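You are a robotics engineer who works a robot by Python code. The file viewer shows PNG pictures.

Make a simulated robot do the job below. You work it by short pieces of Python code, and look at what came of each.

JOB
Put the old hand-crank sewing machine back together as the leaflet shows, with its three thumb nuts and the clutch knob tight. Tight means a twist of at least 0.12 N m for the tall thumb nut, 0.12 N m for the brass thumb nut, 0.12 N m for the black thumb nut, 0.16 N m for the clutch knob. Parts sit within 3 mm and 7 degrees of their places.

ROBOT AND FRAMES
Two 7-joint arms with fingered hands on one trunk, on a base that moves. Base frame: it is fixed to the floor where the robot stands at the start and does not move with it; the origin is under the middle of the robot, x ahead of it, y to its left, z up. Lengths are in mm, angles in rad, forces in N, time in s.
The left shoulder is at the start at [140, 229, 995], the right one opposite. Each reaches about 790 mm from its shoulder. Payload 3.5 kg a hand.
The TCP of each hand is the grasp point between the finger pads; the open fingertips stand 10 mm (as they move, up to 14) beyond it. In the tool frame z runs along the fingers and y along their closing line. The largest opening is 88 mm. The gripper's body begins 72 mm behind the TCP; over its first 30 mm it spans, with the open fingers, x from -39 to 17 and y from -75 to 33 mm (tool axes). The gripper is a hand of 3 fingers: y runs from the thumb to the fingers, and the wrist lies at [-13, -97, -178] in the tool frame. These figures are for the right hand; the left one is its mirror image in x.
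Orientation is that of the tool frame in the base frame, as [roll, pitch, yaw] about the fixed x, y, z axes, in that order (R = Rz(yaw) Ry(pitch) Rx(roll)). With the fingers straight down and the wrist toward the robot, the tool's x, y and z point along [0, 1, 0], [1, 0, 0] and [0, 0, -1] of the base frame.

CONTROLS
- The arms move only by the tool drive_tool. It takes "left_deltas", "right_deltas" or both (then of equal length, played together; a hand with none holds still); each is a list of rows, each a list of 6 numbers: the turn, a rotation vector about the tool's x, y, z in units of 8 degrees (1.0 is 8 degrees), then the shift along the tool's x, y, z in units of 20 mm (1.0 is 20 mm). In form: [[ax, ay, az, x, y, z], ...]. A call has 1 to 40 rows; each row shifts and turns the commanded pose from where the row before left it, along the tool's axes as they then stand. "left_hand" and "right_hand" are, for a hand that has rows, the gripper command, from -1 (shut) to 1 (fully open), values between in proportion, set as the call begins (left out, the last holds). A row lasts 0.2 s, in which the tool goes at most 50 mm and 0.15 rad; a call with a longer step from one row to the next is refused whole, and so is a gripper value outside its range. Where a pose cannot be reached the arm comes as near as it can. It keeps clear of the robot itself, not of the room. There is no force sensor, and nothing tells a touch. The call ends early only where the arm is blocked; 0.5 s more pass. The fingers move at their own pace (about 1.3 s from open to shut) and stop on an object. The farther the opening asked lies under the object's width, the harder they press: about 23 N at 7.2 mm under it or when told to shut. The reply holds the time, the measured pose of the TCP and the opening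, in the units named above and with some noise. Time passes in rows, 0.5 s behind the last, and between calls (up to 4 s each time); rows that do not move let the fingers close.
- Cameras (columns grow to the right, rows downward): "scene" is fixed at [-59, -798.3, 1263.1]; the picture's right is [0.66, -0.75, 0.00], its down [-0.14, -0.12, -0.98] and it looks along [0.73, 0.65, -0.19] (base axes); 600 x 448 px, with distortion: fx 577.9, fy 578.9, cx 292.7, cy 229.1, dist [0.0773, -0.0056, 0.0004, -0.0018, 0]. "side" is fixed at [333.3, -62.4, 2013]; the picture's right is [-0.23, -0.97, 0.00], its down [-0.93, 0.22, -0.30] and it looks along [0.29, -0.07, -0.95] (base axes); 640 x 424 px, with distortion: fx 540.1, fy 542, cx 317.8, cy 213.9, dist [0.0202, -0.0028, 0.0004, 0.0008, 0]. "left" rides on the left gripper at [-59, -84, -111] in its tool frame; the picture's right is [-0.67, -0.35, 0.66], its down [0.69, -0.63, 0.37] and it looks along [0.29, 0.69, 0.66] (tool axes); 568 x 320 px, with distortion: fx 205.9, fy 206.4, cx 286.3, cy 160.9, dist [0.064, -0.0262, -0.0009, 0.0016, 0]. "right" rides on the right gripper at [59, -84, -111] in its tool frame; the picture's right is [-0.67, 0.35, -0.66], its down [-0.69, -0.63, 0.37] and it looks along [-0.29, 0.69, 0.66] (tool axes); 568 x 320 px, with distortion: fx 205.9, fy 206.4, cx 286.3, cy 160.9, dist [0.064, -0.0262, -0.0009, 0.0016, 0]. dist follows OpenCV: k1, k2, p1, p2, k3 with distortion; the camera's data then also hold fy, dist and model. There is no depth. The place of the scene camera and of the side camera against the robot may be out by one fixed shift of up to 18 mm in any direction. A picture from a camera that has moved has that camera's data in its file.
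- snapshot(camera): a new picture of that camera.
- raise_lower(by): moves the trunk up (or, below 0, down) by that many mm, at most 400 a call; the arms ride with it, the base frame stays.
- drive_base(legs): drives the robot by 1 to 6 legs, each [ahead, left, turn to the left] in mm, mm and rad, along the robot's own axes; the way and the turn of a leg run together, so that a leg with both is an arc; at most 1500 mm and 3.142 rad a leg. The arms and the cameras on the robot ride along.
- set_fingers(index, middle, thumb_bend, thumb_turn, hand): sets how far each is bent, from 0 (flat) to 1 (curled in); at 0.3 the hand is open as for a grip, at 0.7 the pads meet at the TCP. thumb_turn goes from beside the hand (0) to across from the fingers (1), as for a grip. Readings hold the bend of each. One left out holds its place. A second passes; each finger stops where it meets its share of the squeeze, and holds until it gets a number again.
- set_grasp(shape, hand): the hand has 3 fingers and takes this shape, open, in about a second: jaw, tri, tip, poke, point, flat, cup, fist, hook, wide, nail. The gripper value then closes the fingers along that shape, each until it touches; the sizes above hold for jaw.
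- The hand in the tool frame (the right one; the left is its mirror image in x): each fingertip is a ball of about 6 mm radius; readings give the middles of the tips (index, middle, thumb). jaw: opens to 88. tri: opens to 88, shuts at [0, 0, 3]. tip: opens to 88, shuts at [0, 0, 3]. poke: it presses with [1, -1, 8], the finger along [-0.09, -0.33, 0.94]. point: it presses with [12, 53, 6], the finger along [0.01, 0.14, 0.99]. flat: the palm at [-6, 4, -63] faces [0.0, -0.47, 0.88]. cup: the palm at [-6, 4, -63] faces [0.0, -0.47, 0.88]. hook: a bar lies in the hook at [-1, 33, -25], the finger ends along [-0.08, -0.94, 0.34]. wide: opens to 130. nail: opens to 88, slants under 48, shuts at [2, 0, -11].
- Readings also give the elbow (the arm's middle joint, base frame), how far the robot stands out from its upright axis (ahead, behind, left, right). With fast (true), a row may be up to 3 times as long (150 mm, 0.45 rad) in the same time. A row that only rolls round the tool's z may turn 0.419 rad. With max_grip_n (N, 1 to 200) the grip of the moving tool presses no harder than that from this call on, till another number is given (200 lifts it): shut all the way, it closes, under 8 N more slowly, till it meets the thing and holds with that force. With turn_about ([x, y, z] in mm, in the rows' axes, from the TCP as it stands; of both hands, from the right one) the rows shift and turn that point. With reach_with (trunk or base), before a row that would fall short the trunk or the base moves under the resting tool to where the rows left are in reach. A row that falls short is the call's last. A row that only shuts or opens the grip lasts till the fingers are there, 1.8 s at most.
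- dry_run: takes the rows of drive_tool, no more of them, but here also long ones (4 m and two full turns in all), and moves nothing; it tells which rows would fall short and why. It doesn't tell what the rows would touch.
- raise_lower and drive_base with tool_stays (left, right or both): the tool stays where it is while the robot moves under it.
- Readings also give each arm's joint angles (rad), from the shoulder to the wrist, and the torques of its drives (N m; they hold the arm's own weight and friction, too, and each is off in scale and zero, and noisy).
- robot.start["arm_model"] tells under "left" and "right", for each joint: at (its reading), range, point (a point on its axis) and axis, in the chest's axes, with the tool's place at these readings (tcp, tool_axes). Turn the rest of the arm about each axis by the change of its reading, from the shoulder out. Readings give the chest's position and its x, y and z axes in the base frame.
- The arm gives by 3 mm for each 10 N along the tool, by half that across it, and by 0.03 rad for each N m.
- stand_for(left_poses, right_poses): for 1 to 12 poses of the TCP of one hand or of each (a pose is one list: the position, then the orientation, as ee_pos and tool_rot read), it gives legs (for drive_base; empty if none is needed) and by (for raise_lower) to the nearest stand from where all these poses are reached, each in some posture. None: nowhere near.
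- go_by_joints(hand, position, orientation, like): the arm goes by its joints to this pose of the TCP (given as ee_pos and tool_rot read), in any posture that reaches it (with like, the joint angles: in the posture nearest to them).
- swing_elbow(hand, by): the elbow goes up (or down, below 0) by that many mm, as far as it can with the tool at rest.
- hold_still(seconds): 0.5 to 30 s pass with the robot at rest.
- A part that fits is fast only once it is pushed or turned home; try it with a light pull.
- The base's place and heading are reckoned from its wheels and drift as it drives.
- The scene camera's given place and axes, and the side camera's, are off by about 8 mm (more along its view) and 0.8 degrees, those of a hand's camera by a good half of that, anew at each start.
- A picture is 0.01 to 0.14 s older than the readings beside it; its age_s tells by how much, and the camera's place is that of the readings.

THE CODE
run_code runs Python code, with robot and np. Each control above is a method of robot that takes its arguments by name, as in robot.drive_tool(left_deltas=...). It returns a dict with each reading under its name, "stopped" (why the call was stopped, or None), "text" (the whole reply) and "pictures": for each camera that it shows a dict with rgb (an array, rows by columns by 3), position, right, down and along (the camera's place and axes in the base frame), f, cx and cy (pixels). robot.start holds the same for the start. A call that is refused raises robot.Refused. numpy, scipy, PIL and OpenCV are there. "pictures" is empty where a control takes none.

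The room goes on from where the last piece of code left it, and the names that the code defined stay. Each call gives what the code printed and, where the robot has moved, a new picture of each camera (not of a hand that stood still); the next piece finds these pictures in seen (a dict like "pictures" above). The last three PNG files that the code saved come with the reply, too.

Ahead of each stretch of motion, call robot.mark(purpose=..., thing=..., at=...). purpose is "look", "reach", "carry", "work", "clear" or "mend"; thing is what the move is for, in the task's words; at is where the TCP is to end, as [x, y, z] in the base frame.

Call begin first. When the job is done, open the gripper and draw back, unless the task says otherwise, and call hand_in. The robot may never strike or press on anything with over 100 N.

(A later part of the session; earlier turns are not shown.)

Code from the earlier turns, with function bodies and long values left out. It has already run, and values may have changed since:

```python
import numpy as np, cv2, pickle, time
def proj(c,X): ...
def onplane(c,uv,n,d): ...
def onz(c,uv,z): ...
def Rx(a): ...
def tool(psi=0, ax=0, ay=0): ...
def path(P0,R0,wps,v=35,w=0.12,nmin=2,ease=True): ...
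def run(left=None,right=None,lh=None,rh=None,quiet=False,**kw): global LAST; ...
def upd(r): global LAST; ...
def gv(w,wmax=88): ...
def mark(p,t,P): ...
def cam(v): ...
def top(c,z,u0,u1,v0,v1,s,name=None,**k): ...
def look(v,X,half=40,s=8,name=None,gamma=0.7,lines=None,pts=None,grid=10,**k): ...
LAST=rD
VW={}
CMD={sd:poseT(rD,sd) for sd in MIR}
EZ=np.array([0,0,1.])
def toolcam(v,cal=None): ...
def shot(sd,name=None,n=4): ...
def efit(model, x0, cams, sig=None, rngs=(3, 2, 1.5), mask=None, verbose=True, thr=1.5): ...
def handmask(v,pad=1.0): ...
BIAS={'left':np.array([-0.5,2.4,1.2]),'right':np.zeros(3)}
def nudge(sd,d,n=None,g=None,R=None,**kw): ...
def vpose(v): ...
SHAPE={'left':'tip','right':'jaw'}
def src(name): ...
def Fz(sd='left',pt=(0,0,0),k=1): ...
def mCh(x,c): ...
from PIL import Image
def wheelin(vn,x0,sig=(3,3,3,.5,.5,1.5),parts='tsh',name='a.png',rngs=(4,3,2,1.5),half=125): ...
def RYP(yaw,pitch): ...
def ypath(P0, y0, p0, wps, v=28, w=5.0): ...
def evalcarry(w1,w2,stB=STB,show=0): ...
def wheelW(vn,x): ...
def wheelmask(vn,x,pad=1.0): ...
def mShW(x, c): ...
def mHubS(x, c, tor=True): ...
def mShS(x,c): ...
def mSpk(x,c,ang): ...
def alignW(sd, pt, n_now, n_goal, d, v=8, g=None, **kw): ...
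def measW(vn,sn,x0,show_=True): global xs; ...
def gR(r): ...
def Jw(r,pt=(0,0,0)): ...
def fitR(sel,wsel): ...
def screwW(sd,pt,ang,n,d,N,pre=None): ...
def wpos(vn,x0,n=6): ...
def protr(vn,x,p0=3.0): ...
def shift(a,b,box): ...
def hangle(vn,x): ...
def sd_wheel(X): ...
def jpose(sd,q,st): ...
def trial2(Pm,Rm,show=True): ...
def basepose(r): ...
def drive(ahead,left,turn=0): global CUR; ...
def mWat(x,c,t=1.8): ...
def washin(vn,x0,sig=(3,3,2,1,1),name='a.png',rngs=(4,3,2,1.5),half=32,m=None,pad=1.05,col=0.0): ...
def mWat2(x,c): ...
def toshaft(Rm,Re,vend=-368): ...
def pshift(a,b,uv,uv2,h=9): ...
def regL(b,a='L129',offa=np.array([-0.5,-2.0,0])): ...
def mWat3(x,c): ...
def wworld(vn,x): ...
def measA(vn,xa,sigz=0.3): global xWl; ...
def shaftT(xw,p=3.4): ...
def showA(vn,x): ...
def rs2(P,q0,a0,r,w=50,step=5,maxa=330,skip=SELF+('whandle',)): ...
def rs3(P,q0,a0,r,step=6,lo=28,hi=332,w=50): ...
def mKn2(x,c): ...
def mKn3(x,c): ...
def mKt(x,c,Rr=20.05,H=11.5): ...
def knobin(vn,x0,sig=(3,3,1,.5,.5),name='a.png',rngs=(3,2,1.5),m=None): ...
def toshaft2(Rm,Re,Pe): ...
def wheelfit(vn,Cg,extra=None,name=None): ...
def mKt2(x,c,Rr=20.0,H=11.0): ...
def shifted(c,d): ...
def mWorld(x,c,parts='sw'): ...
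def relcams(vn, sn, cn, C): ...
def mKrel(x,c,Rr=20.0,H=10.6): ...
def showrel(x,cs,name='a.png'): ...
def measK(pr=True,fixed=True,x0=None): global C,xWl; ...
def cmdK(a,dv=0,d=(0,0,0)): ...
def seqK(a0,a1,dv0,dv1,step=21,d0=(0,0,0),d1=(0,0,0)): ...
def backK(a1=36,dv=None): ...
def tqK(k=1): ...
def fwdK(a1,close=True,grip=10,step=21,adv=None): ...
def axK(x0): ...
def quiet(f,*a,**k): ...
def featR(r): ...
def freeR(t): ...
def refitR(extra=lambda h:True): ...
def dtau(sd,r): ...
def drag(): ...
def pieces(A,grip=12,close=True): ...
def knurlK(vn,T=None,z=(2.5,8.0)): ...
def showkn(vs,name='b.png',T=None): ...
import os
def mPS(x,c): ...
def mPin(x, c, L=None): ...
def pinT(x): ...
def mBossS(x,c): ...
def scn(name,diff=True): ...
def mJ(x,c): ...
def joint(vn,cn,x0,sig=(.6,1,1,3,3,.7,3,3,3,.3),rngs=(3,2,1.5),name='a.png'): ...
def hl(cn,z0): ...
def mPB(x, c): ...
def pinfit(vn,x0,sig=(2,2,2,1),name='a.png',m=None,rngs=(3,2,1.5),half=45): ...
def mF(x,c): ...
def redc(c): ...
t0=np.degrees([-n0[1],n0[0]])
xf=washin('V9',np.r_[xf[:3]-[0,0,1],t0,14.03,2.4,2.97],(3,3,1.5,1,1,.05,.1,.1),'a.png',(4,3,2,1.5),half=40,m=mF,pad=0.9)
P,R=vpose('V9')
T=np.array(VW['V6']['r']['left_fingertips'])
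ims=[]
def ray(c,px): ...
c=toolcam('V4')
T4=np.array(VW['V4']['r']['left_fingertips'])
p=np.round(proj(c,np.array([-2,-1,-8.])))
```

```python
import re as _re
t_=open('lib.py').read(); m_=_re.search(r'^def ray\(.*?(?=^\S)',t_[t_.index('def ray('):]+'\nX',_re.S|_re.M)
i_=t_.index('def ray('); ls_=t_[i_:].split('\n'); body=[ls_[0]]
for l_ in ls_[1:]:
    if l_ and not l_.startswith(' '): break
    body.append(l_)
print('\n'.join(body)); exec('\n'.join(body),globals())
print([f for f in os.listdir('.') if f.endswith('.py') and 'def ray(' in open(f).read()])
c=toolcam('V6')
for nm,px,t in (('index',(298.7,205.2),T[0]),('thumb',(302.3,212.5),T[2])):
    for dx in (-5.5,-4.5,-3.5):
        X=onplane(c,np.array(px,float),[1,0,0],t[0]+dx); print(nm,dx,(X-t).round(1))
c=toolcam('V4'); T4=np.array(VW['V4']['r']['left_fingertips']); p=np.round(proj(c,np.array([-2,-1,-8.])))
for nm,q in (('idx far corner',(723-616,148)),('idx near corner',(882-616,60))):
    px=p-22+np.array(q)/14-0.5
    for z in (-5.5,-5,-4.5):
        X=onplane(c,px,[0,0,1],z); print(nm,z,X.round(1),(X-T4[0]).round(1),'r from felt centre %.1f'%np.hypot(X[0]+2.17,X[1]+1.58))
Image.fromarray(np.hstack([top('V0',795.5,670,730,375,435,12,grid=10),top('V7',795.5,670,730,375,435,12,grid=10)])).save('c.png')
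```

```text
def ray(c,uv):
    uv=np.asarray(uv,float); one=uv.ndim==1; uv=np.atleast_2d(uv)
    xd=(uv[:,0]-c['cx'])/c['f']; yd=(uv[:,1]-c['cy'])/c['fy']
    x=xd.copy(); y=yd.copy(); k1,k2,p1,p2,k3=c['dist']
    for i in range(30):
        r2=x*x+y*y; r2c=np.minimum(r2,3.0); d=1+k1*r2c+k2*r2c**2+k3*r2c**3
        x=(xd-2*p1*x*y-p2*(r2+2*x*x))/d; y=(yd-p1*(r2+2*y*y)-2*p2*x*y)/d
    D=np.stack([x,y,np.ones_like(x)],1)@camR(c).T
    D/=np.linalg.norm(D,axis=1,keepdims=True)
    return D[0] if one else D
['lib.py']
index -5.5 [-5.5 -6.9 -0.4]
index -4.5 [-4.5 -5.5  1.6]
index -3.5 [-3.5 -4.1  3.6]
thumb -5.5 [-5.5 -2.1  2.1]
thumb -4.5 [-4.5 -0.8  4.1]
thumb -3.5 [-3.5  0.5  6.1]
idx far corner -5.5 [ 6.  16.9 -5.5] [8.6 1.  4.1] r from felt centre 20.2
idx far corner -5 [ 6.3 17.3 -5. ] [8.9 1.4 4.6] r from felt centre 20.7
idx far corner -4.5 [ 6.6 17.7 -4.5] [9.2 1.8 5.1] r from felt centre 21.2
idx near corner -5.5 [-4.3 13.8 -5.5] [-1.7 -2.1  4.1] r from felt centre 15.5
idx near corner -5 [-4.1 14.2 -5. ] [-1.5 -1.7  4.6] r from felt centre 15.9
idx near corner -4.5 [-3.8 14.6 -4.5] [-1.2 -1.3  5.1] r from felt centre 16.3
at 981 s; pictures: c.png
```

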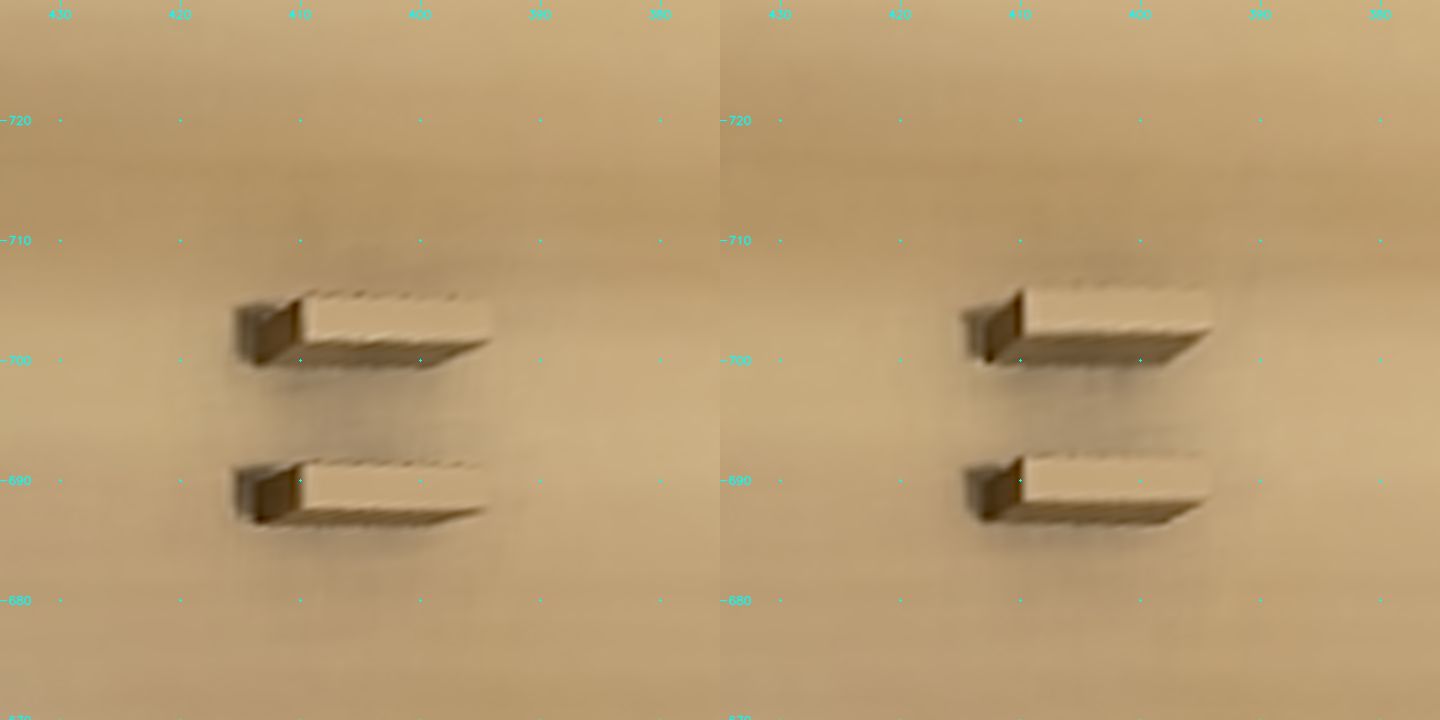

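```python
Pc,Rc=CMD['left']
r=quiet(run,left=[(Pc+[0,0,d],Rc) for d in (5,10.5)])
FE=np.array([741.3,467.3,790.4]); RF=tool(-38)@Rx(-1.5); BIAS['left']=np.array([0.6,-2.2,2.2])
Ph=FE+[0,0,24]-RF@[-1.4,-1,0]-BIAS['left']
r=quiet(run,left=path(*CMD['left'],[(CMD['left'][0]+[0,0,4],Rc),(Ph,RF)],v=7),lh=gv(45),max_grip_n=40)
r=upd(robot.set_grasp(shape='nail',hand='left')); SHAPE['left']='nail'
shot('left','V10',n=12); print(LAST['left_fingertips'],LAST['left_width'])
P,R=vpose('V10'); n0=R.T@-EZ; t0=np.degrees([-n0[1],n0[0]])
xf=washin('V10',np.r_[R.T@(FE-P),t0,14.03,2.4,2.97],(4,4,1,.2,.2,.05,.1,.1),'a.png',(6,4,2,1.5),half=36,m=mF)
print('felt world',P+R@xf[:3])
```

```text
left P [741.7 465.2 799.5] err [-1.9 -1.7  3.9] rot [ 0.5  0.1 -0.3] w 12.8 q [ 0.78  1.69 -1.34  0.89 -0.47  1.25  1.04] elb [ 485.  348. 1095.] stop None
left P [743.9 468.6 815.6] err [ 1.5 -1.4  3.4] rot [ 0.3 -0.3 -0.3] w 42.9 q [ 0.8   1.72 -1.33  0.89 -0.49  1.29  1.04] elb [ 483.  348. 1104.] stop None
V10 ee-cmd [ 1.4 -1.4  3.1] cam-cmd [ 0.7 -2.   3.3] rot [ 0.33 -0.17 -0.41]
[[0.4, 45.6, 2.8], [7.0, -2.5, -37.0], [-0.3, -49.8, 0.4]] 79.7
fit [-2.49 -1.09 24.96  1.43 -0.36 14.03  2.4   2.98] +- [0.3  0.36 0.69 0.2  0.2  0.05 0.1  0.08] n 92 med px 0.08
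felt world [741.59 466.73 790.41]
at 984 s; pictures: scene, left, side, a.png
```

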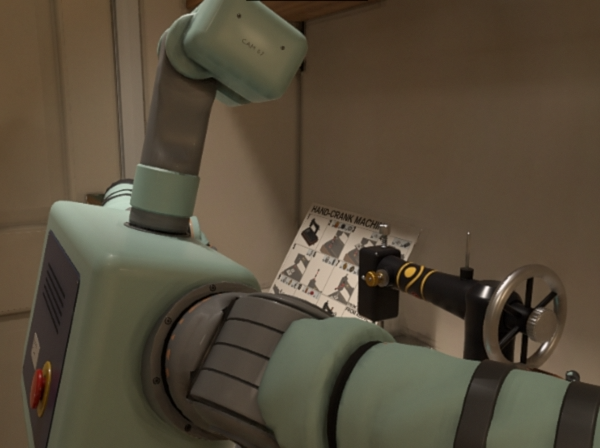

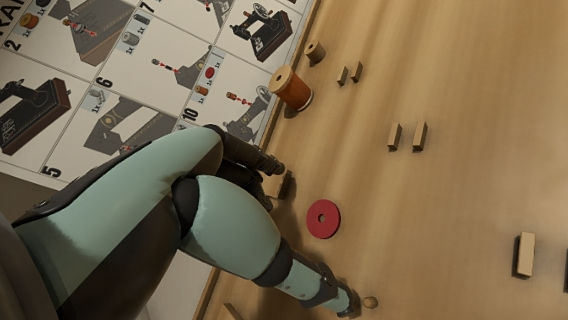

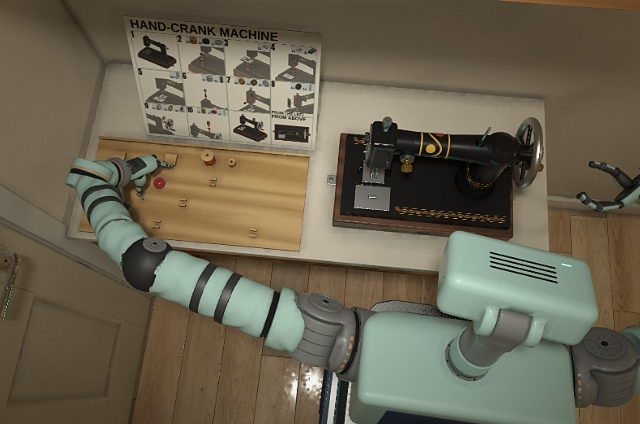

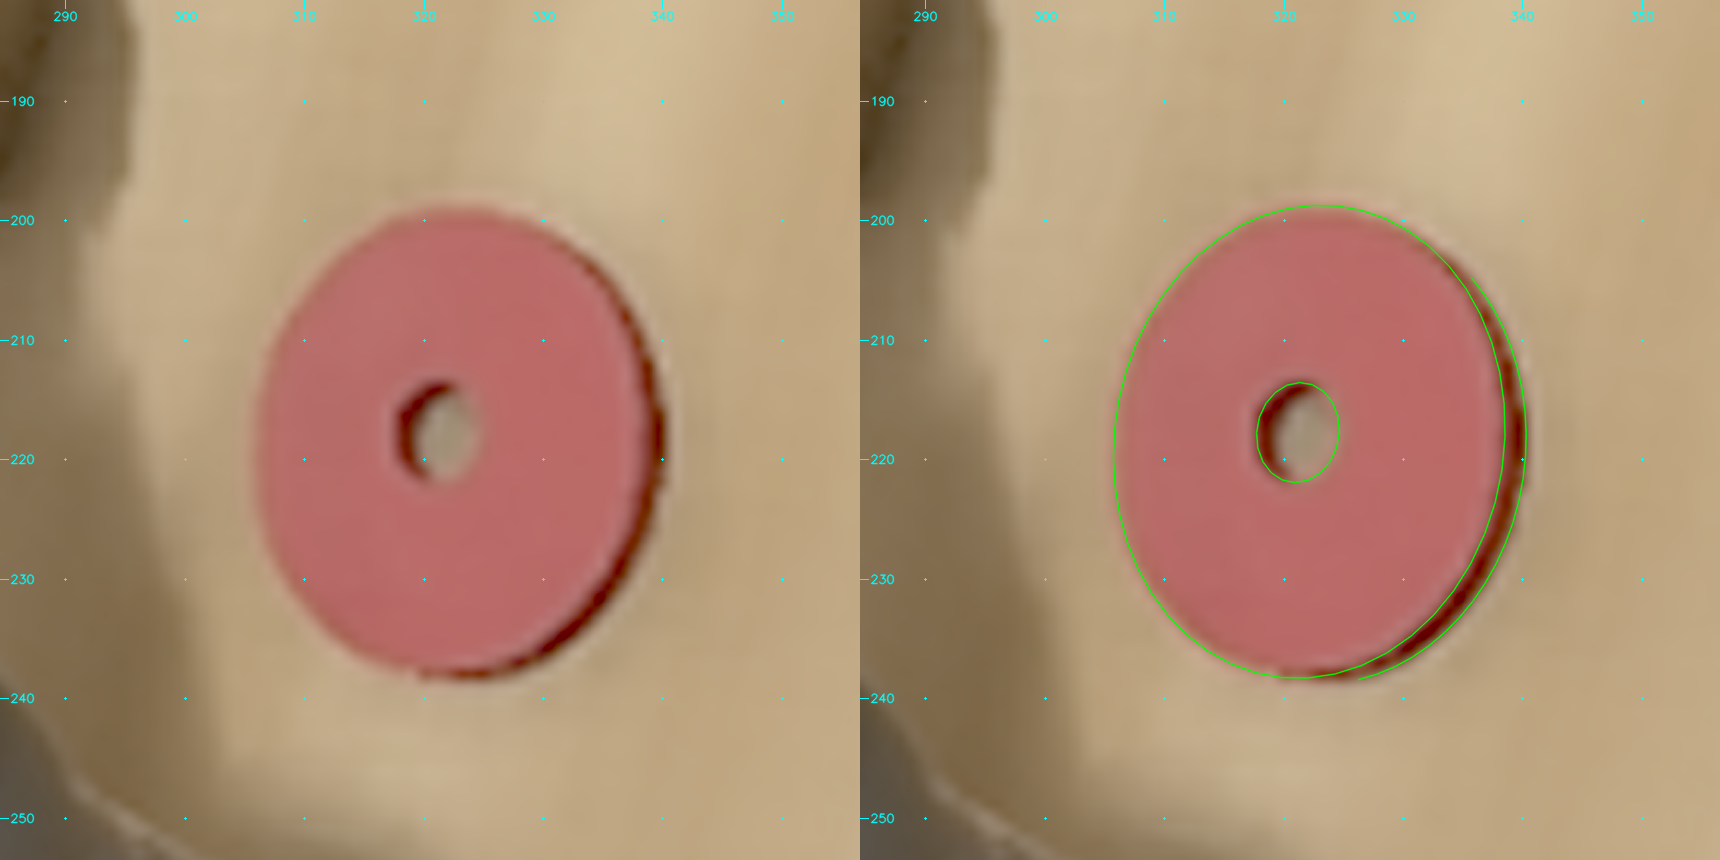

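```python
P,R=vpose('V10'); d=R@(xf[:3]-np.array([-1.5,-1.0,-7.6]))
Pc,Rc=CMD['left']
s_=[(Pc+d*[a,a,b],Rc) for a,b in ((0.3,0.0),(0.7,0.05),(1,0.2),(1,0.45),(1,0.7),(1,0.9),(1,1.0),(1,1.08))]
r=quiet(run,left=s_,lh=gv(37),max_grip_n=40)
shot('left','V11',n=12); print(LAST['left_fingertips'],Fz('left'))
xf=washin('V11',np.r_[-1.5,-1,-7.6,t0,14.03,2.4,2.97],(4,4,1.5,.2,.2,.05,.1,.1),'a.png',(5,3,2,1.5),half=40,m=mF)
```

```text
left P [741.8 467.5 782.1] err [-0.6 -1.4  5. ] rot [ 0.4 -0.  -0.3] w 38.1 q [ 0.75  1.64 -1.33  0.83 -0.45  1.26  1.  ] elb [ 489.  347. 1080.] stop None
V11 ee-cmd [-0.6 -1.4  5. ] cam-cmd [-0.8 -2.6  6.5] rot [ 0.38 -0.13 -0.27]
[[-1.2, 24.9, -11.0], [7.9, -3.9, -39.8], [-1.5, -24.1, -11.9]] [-1.  -0.5  5.3]
fit [-1.37 -1.04 -7.16  1.43 -0.36 14.03  2.4   2.93] +- [0.55 0.88 1.31 0.2  0.2  0.05 0.1  0.1 ] n 42 med px 0.20
at 987 s; pictures: scene, left, side, a.png
```

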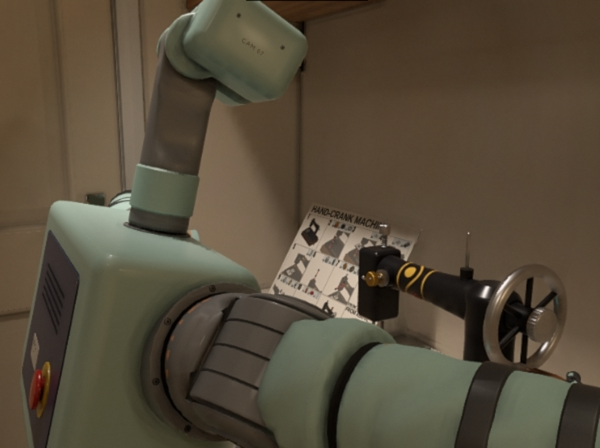

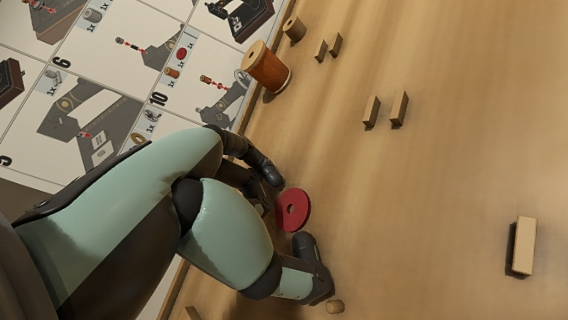

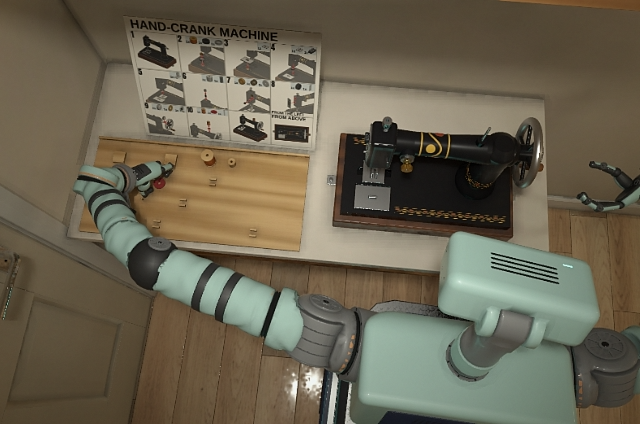

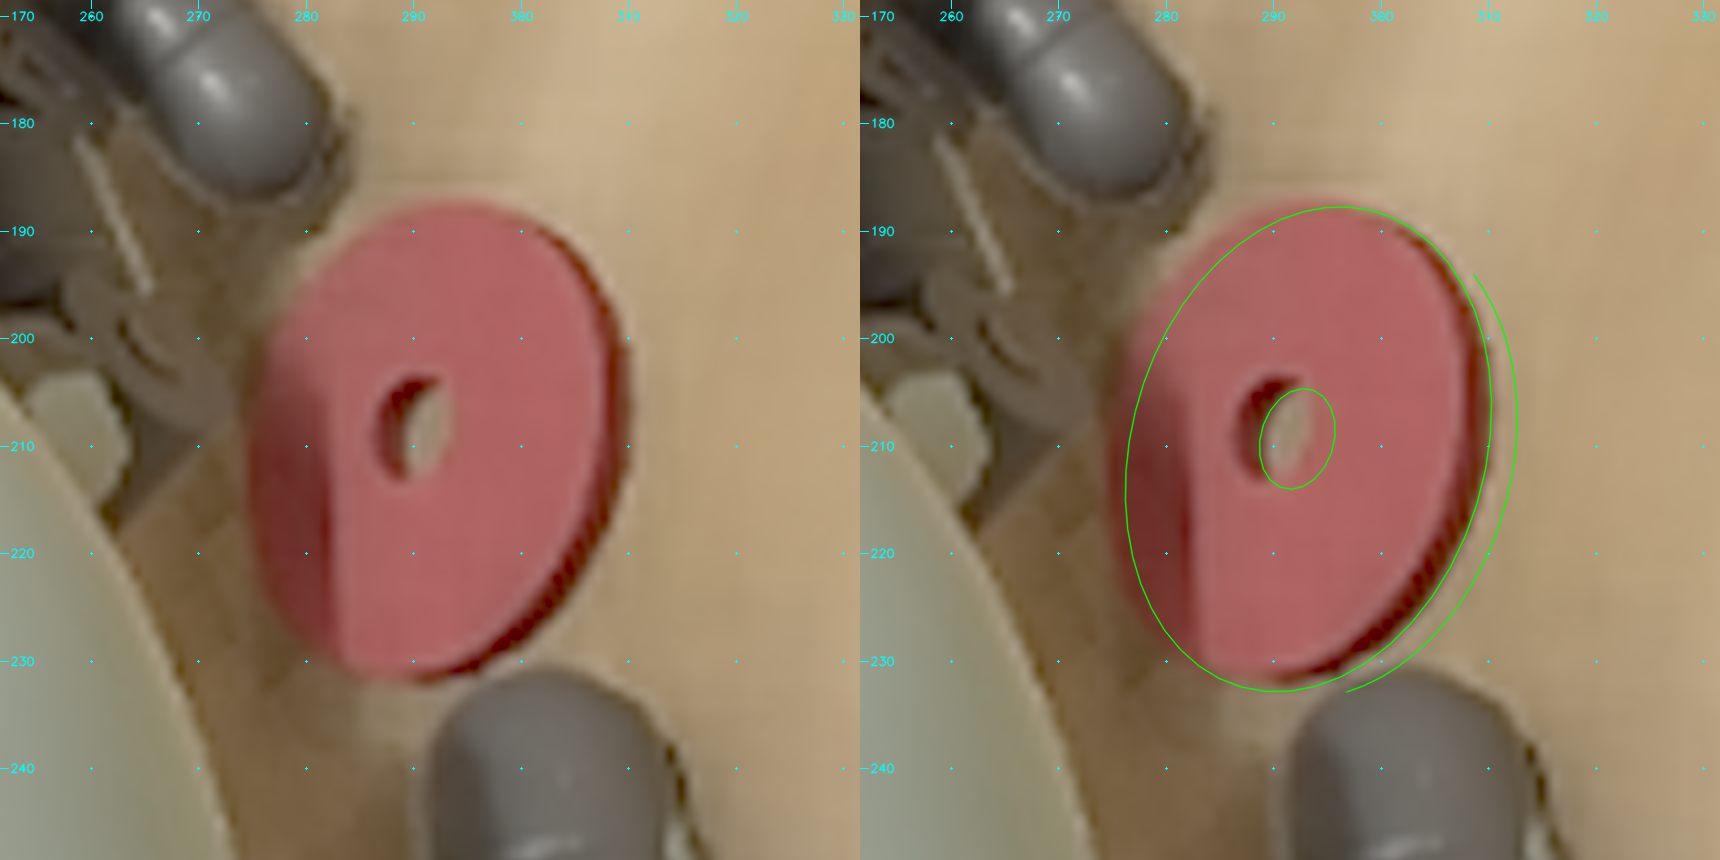

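```python
c=toolcam('V11'); X=onplane(c,np.array([290.1,208.4]),[0,0,1],-7.8); print(X)
xf=washin('V11',np.r_[X,t0,14.03,2.4,2.97],(2,2,1.,.2,.2,.05,.1,.1),'a.png',(2,1.5,1.5),half=40,m=mF)
```

```text
[-0.66  0.05 -7.8 ]
fit [-0.66  0.17 -7.89  1.43 -0.36 14.03  2.41  3.  ] +- [0.37 0.48 0.7  0.2  0.2  0.05 0.1  0.08] n 68 med px 0.12
at 987 s; pictures: a.png
```

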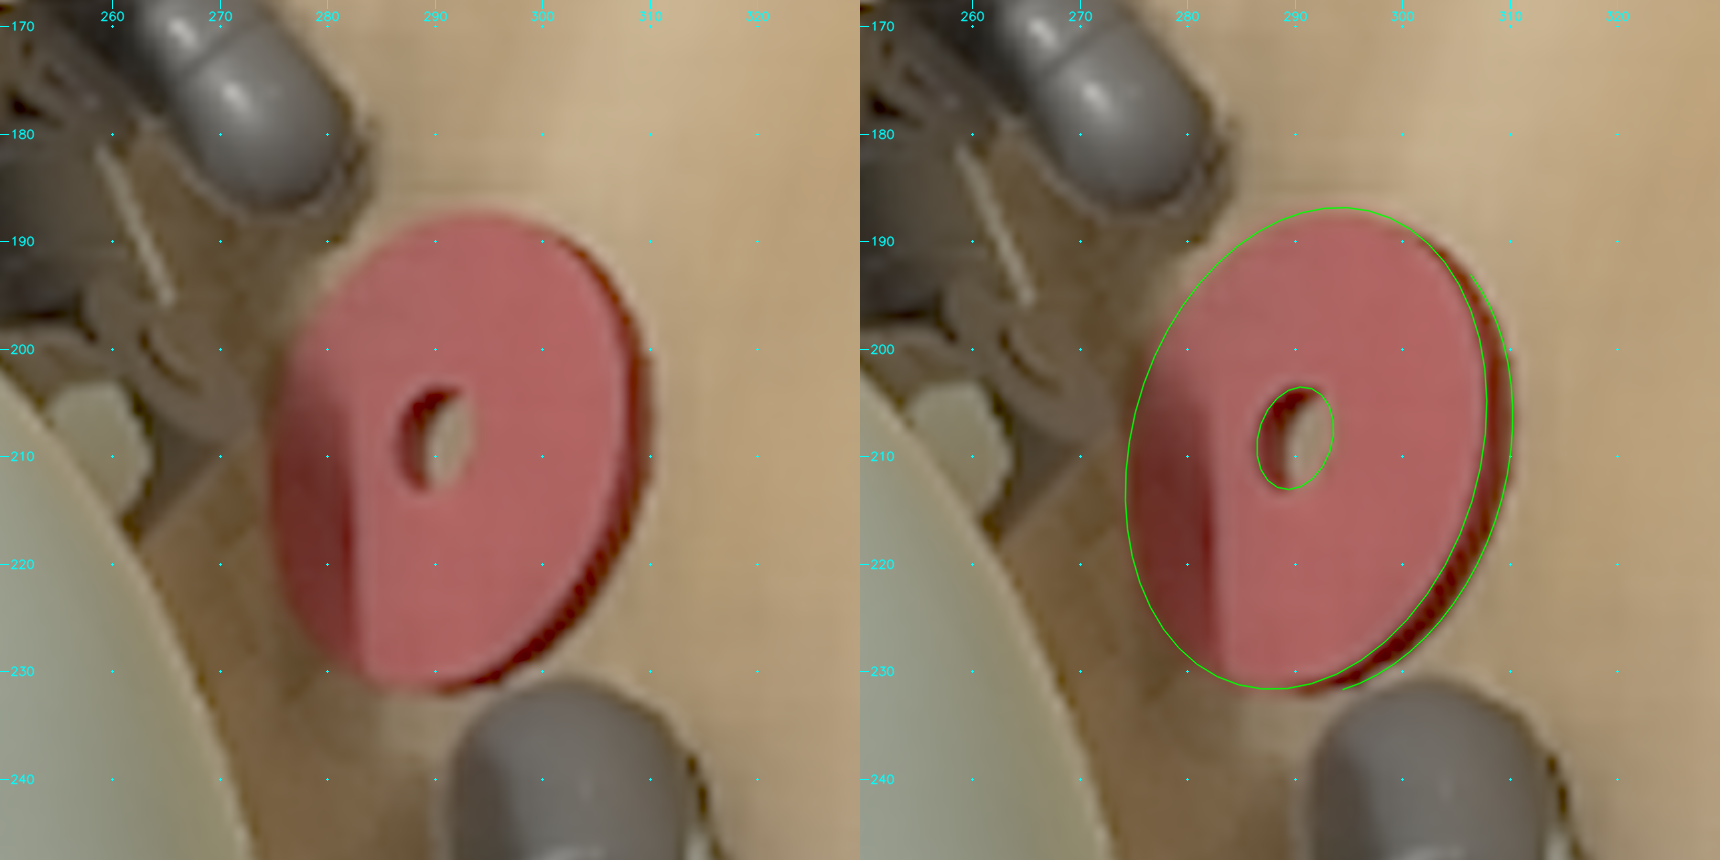

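```python
r=quiet(run,left=[CMD['left']],lh=-1,max_grip_n=5)
print(LAST['left_fingertips'],Fz('left'))
upd(robot.hold_still(seconds=1.0)); print(LAST['left_fingertips'],LAST['left_width'],Fz('left'))
shot('left','V12',n=12)
xf=washin('V12',np.r_[xf[:3]+[-0.3,-1,0],t0,14.03,2.4,2.97],(3,3,1.,2,2,.05,.1,.1),'a.png',(2.5,2,1.5),half=40,m=mF,pad=0.9)
```

```text
left P [742.1 467.8 782. ] err [-0.3 -1.1  4.9] rot [ 0.4 -0.1 -0.3] w 28.3 q [ 0.75  1.64 -1.33  0.83 -0.45  1.26  1.  ] elb [ 490.  349. 1081.] stop None
[[-2.1, 18.0, -11.6], [7.9, -3.9, -39.8], [-0.6, -21.4, -11.9]] [-0.7  0.3  5.5]
[[-1.8, 16.6, -10.0], [7.3, -2.8, -44.4], [-1.3, -17.2, -12.3]] 21.4 [-2.   1.3  6.4]
V12 ee-cmd [-1.1 -0.9  7.2] cam-cmd [-1.4 -1.3  5.1] rot [ 0.38 -0.07 -0.35]
fit [-0.97 -1.09 -7.86  1.51 -0.4  14.03  2.41  2.98] +- [0.45 0.61 0.85 1.28 1.33 0.05 0.1  0.08] n 60 med px 0.13
at 989 s; pictures: scene, left, side, a.png
```

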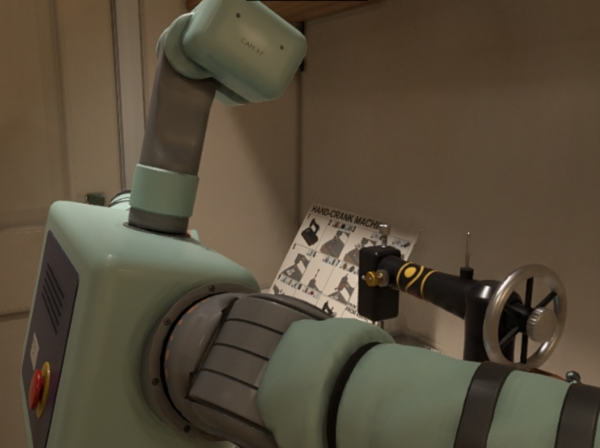

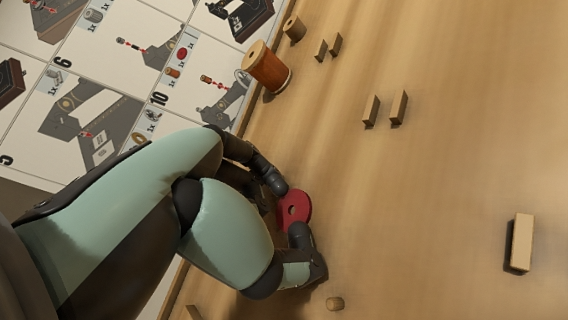

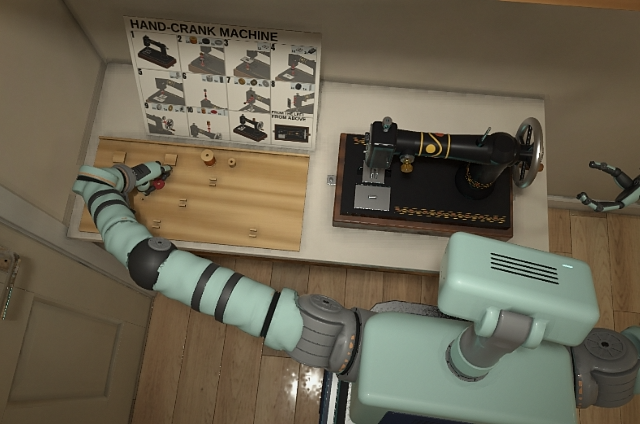

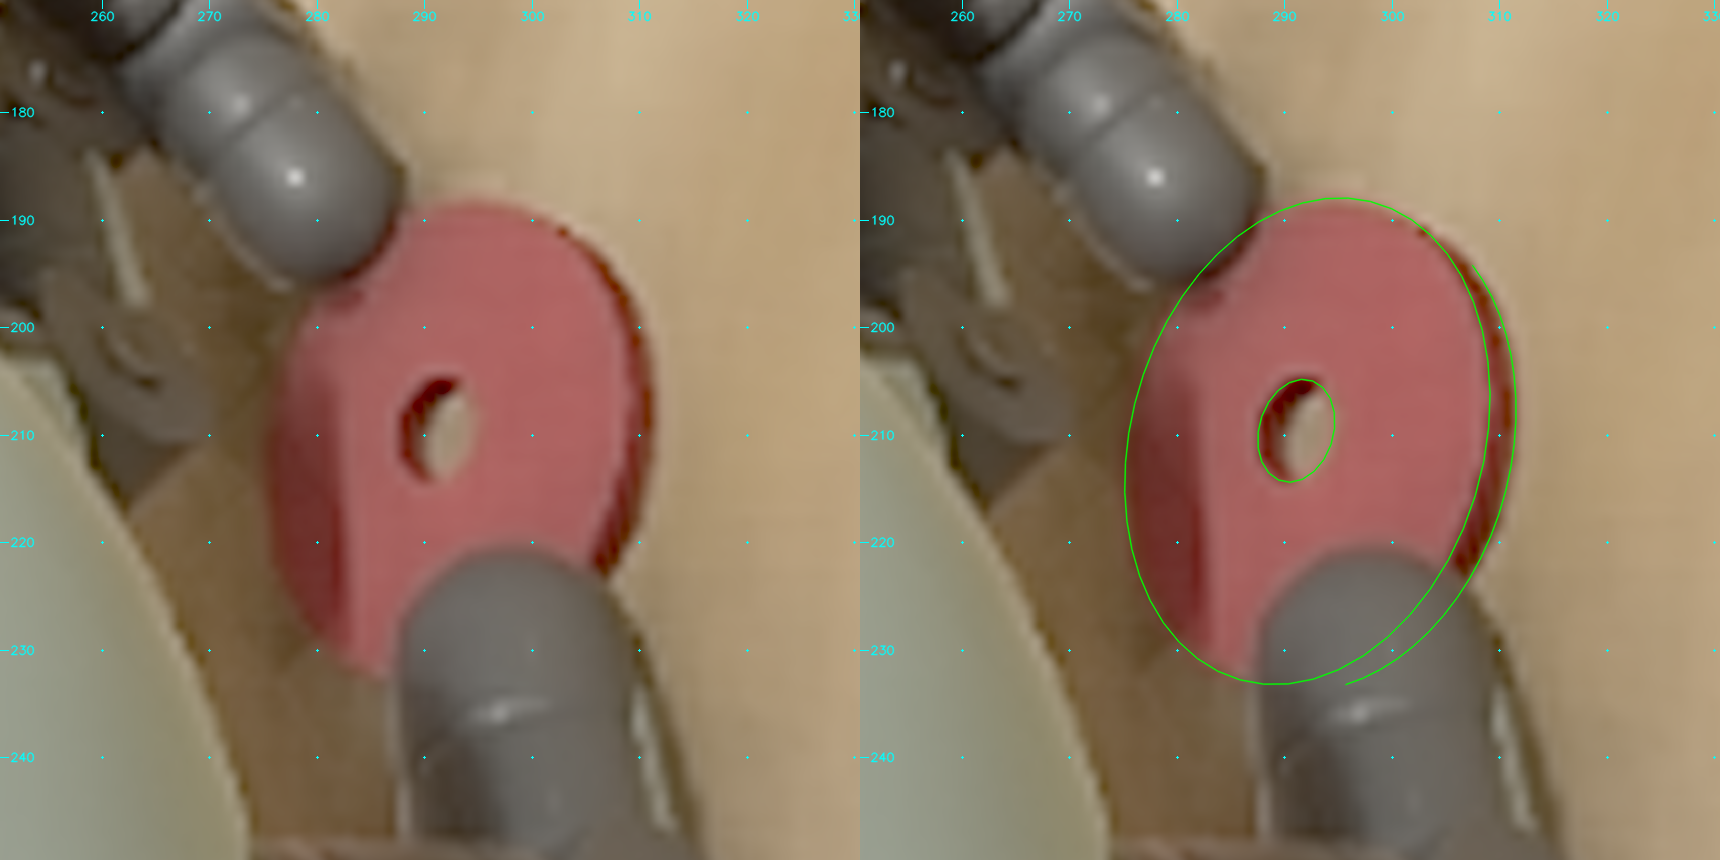

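```python
r=quiet(run,left=[CMD['left']]*3,lh=-1,max_grip_n=10)
print(LAST['left_fingertips'],Fz('left'))
upd(robot.hold_still(seconds=1.0)); print(LAST['left_fingertips'],LAST['left_width'],Fz('left'))
shot('left','V13',n=12)
xf=washin('V13',xf,(3,3,1.,2,2,.05,.1,.1),'a.png',(2.5,2,1.5),half=40,m=mF,pad=0.9)
```

```text
left P [741.3 468.  784.3] err [-1.1 -0.9  7.2] rot [ 0.4 -0.1 -0.3] w 21.4 q [ 0.75  1.64 -1.33  0.83 -0.45  1.27  1.  ] elb [ 490.  349. 1081.] stop None
[[-1.8, 16.6, -10.0], [7.4, -2.7, -45.1], [-1.3, -17.2, -12.3]] [-2.5  1.   6.6]
[[-1.8, 16.6, -10.0], [7.4, -2.7, -45.1], [-1.3, -17.2, -12.3]] 21.2 [-2.3  1.3  6.5]
V13 ee-cmd [-1.1 -0.9  7.2] cam-cmd [-1.4 -1.3  5.1] rot [ 0.37 -0.08 -0.36]
fit [-0.99 -1.1  -7.86  1.4  -0.37 14.03  2.42  2.99] +- [0.45 0.61 0.84 1.27 1.32 0.05 0.1  0.08] n 59 med px 0.12
at 991 s; pictures: scene, side, a.png
```

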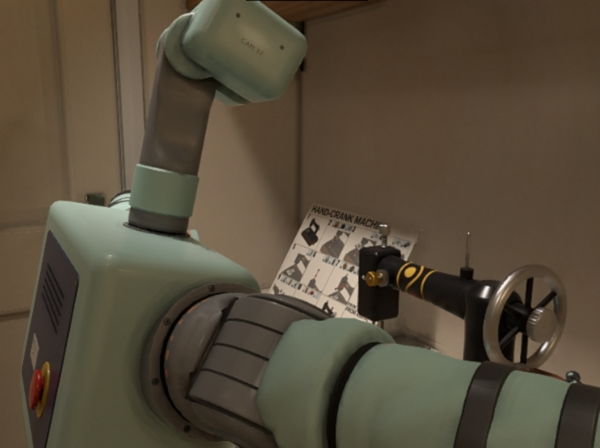

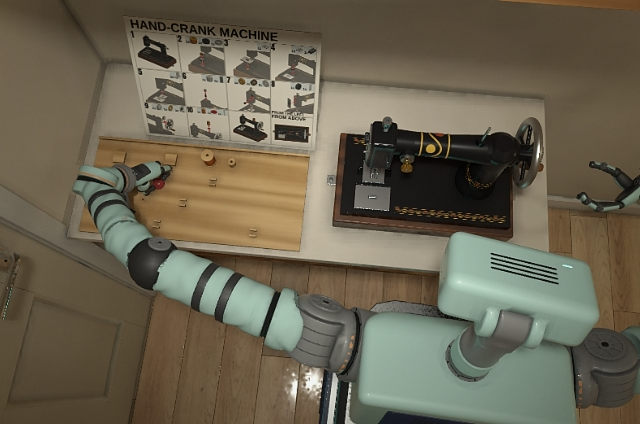

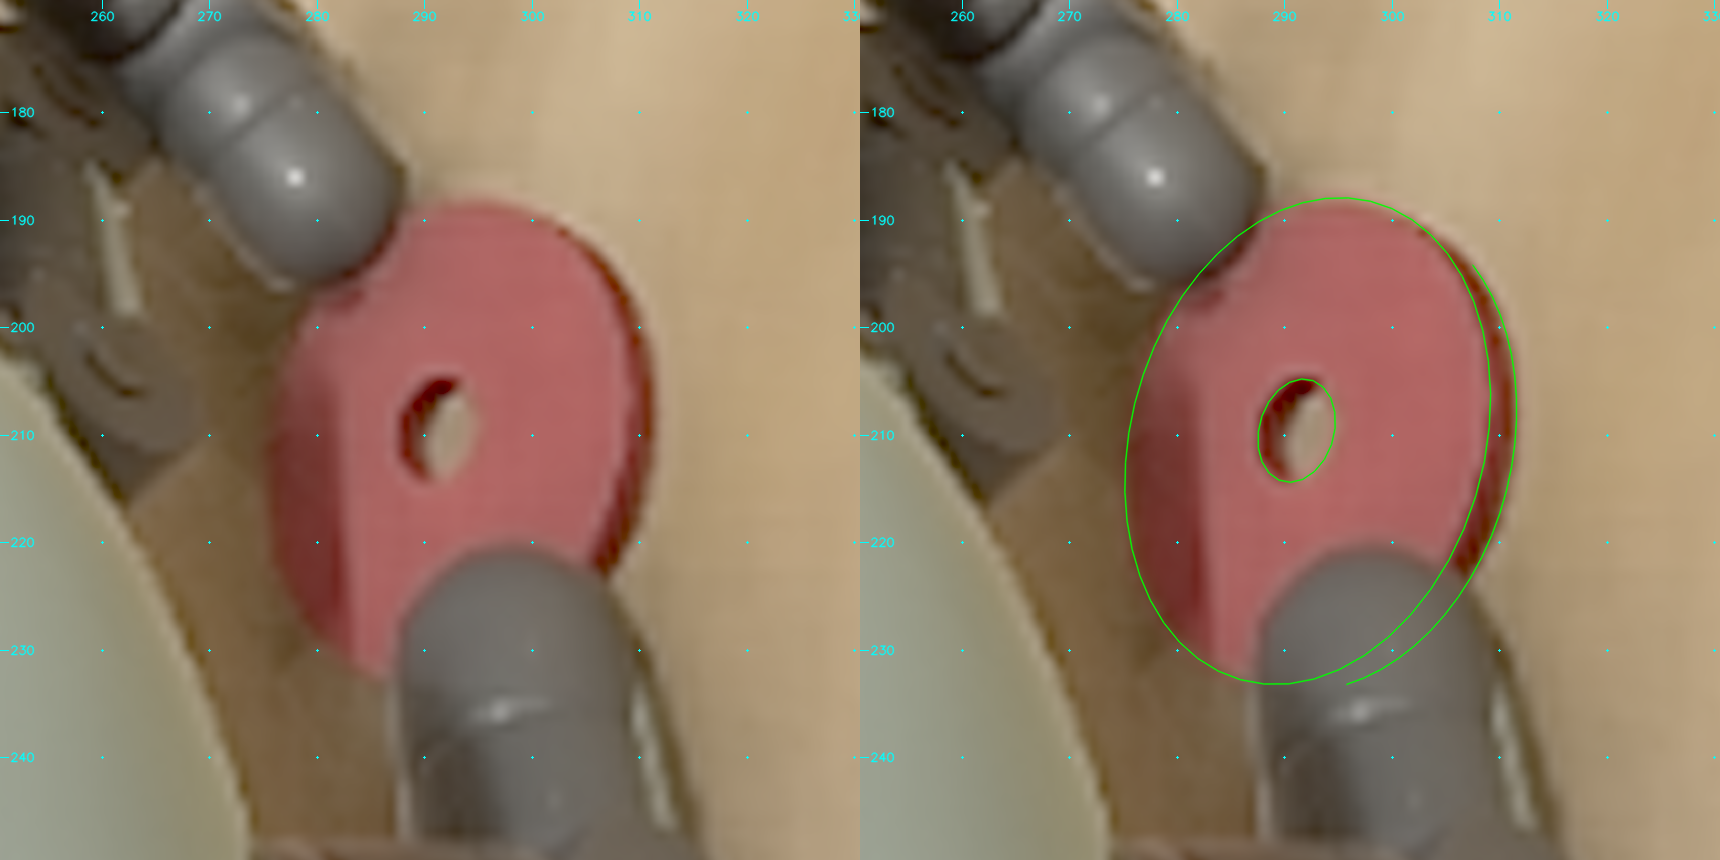

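```python
CHF=np.array([696.7,402.0,795.6])
mark('mend','red felt',CHF+[0,0,-5])
Pc,Rc=CMD['left']; P,R=vpose('V13'); F0=P+R@xf[:3]; dv_=(CHF-F0)*[1,1,0]; L=np.linalg.norm(dv_); e_=dv_/L; print(F0.round(1),L)
rows=[(0,0),(0,2),(0,4.5),(1,6.5),(4,7.5),(9,7.5),(15,7.5),(21,7.5),(27,7.5),(33,7.5),(38,8),(42,9)]
r=quiet(run,left=[(Pc+e_*a+[0,0,h],Rc) for a,h in rows],lh=-1,max_grip_n=2.2)
print(LAST['left_fingertips'],Fz('left'))
shot('left','V14',n=12)
xf=washin('V14',xf+np.r_[-0.7,-0.3,0.2,np.zeros(5)],(3,3,1.,2,2,.05,.1,.1),'a.png',(2.5,2,1.5),half=40,m=mF,pad=0.9)
P,R=vpose('V14'); print('felt world',P+R@xf[:3])
```

```text
[739.5 467.8 791. ] 78.52219643332513
left P [719.7 431.7 789.3] err [ 0.2 -2.   3.2] rot [-0.1  0.1 -0.2] w 22.1 q [ 0.67  1.82 -1.32  1.19 -0.3   1.04  1.04] elb [ 463.  353. 1125.] stop None
[[-1.6, 15.2, -10.4], [7.1, -3.3, -43.7], [-0.8, -19.5, -12.1]] [ 0.2  0.1 -0.4]
V14 ee-cmd [ 0.2 -2.   3.2] cam-cmd [-1.3 -2.5  1.1] rot [-0.03  0.12 -0.31]
fit [-1.71 -2.54 -8.   -0.24  2.81 14.04  2.42  2.97] +- [0.47 0.62 0.87 1.44 1.78 0.05 0.1  0.09] n 57 med px 0.26
felt world [715.77 431.84 796.15]
at 993 s; pictures: scene, left, side, a.png
```

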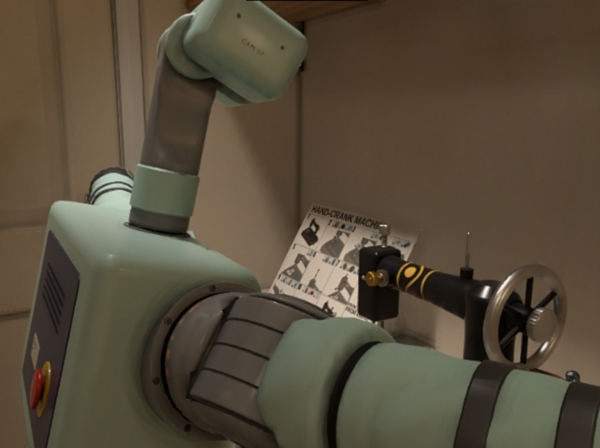

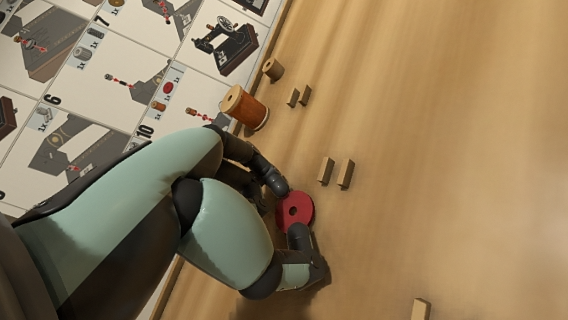

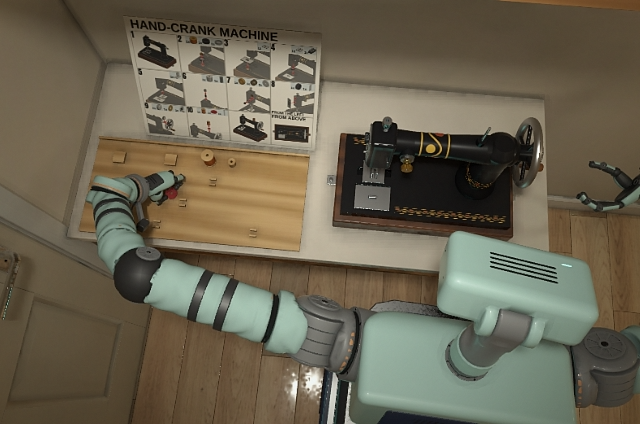

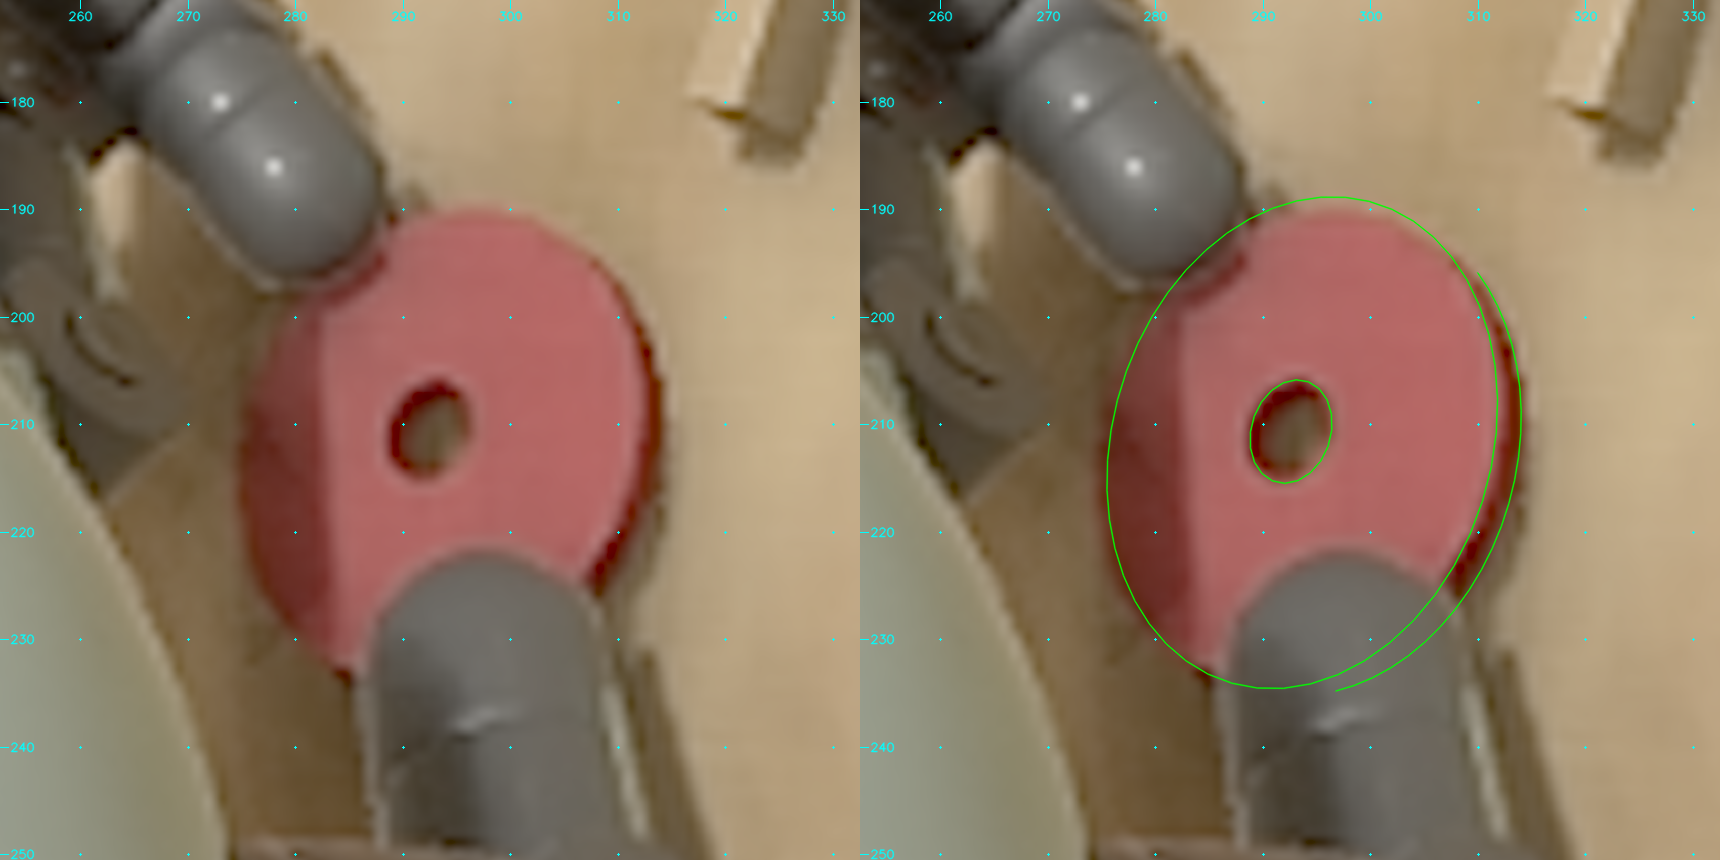

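```python
c=cam('V14'); c['mask']=handmask('V14',1.0)
xc=efit(mCh,[696.7,402,795.6,13.8,16,4],[c],(3,3,.3,.3,.5,.3),(4,2.5,1.5))
look(c,np.array([xc[0],xc[1],795]),30,12,'b.png',grid=0,lines=mCh(xc,c))
P,R=vpose('V14'); F0=P+R@xf[:3]; dv_=(xc[:3]-F0)*[1,1,0]; L=np.linalg.norm(dv_); e_=dv_/L; print(F0.round(1),L)
assert 30<L<42 and abs(xc[0]-696.7)<4 and abs(xc[1]-402)<4
Pc,Rc=CMD['left']
rows=[(1,2),(4,5),(9,6.5),(14.5,6.5),(20,6.5),(25.5,6.5),(L-5,6),(L-1.5,5),(L,4)]
r=quiet(run,left=[(Pc+e_*a+[0,0,h],Rc) for a,h in rows],lh=-1,max_grip_n=2.2)
print(LAST['left_fingertips'],Fz('left'))
shot('left','V15',n=12)
xf=washin('V15',xf,(3,3,1.,4,6,.05,.1,.1),'a.png',(2.5,2,1.5),half=40,m=mF,pad=0.9)
P,R=vpose('V15'); print('felt world',P+R@xf[:3])
```

```text
fit [696.59 402.03 795.45  13.94  15.64   3.77] +- [0.12 0.17 0.18 0.13 0.27 0.15] n 87 med px 0.11
[715.8 431.8 796.2] 35.44684278246608
left P [699.1 399.9 792.2] err [-1.2 -4.   2.1] rot [-0.1  0.1 -0.3] w 21.7 q [ 0.63  1.93 -1.33  1.42 -0.18  0.9   1.03] elb [ 445.  346. 1156.] stop None
[[-1.6, 15.2, -10.4], [7.1, -3.3, -43.7], [-0.8, -19.5, -12.1]] [ 0.5 -0.3 -0.3]
V15 ee-cmd [-1.2 -4.   2.1] cam-cmd [ 0.1 -2.4  2.3] rot [-0.    0.1  -0.17]
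fit [-1.17 -2.29 -7.75  1.37  1.37 14.03  2.43  2.94] +- [0.49 0.64 0.9  1.97 2.01 0.05 0.1  0.08] n 58 med px 0.13
felt world [697.09 401.34 799.96]
at 996 s; pictures: scene, left, side, b.png, a.png
```

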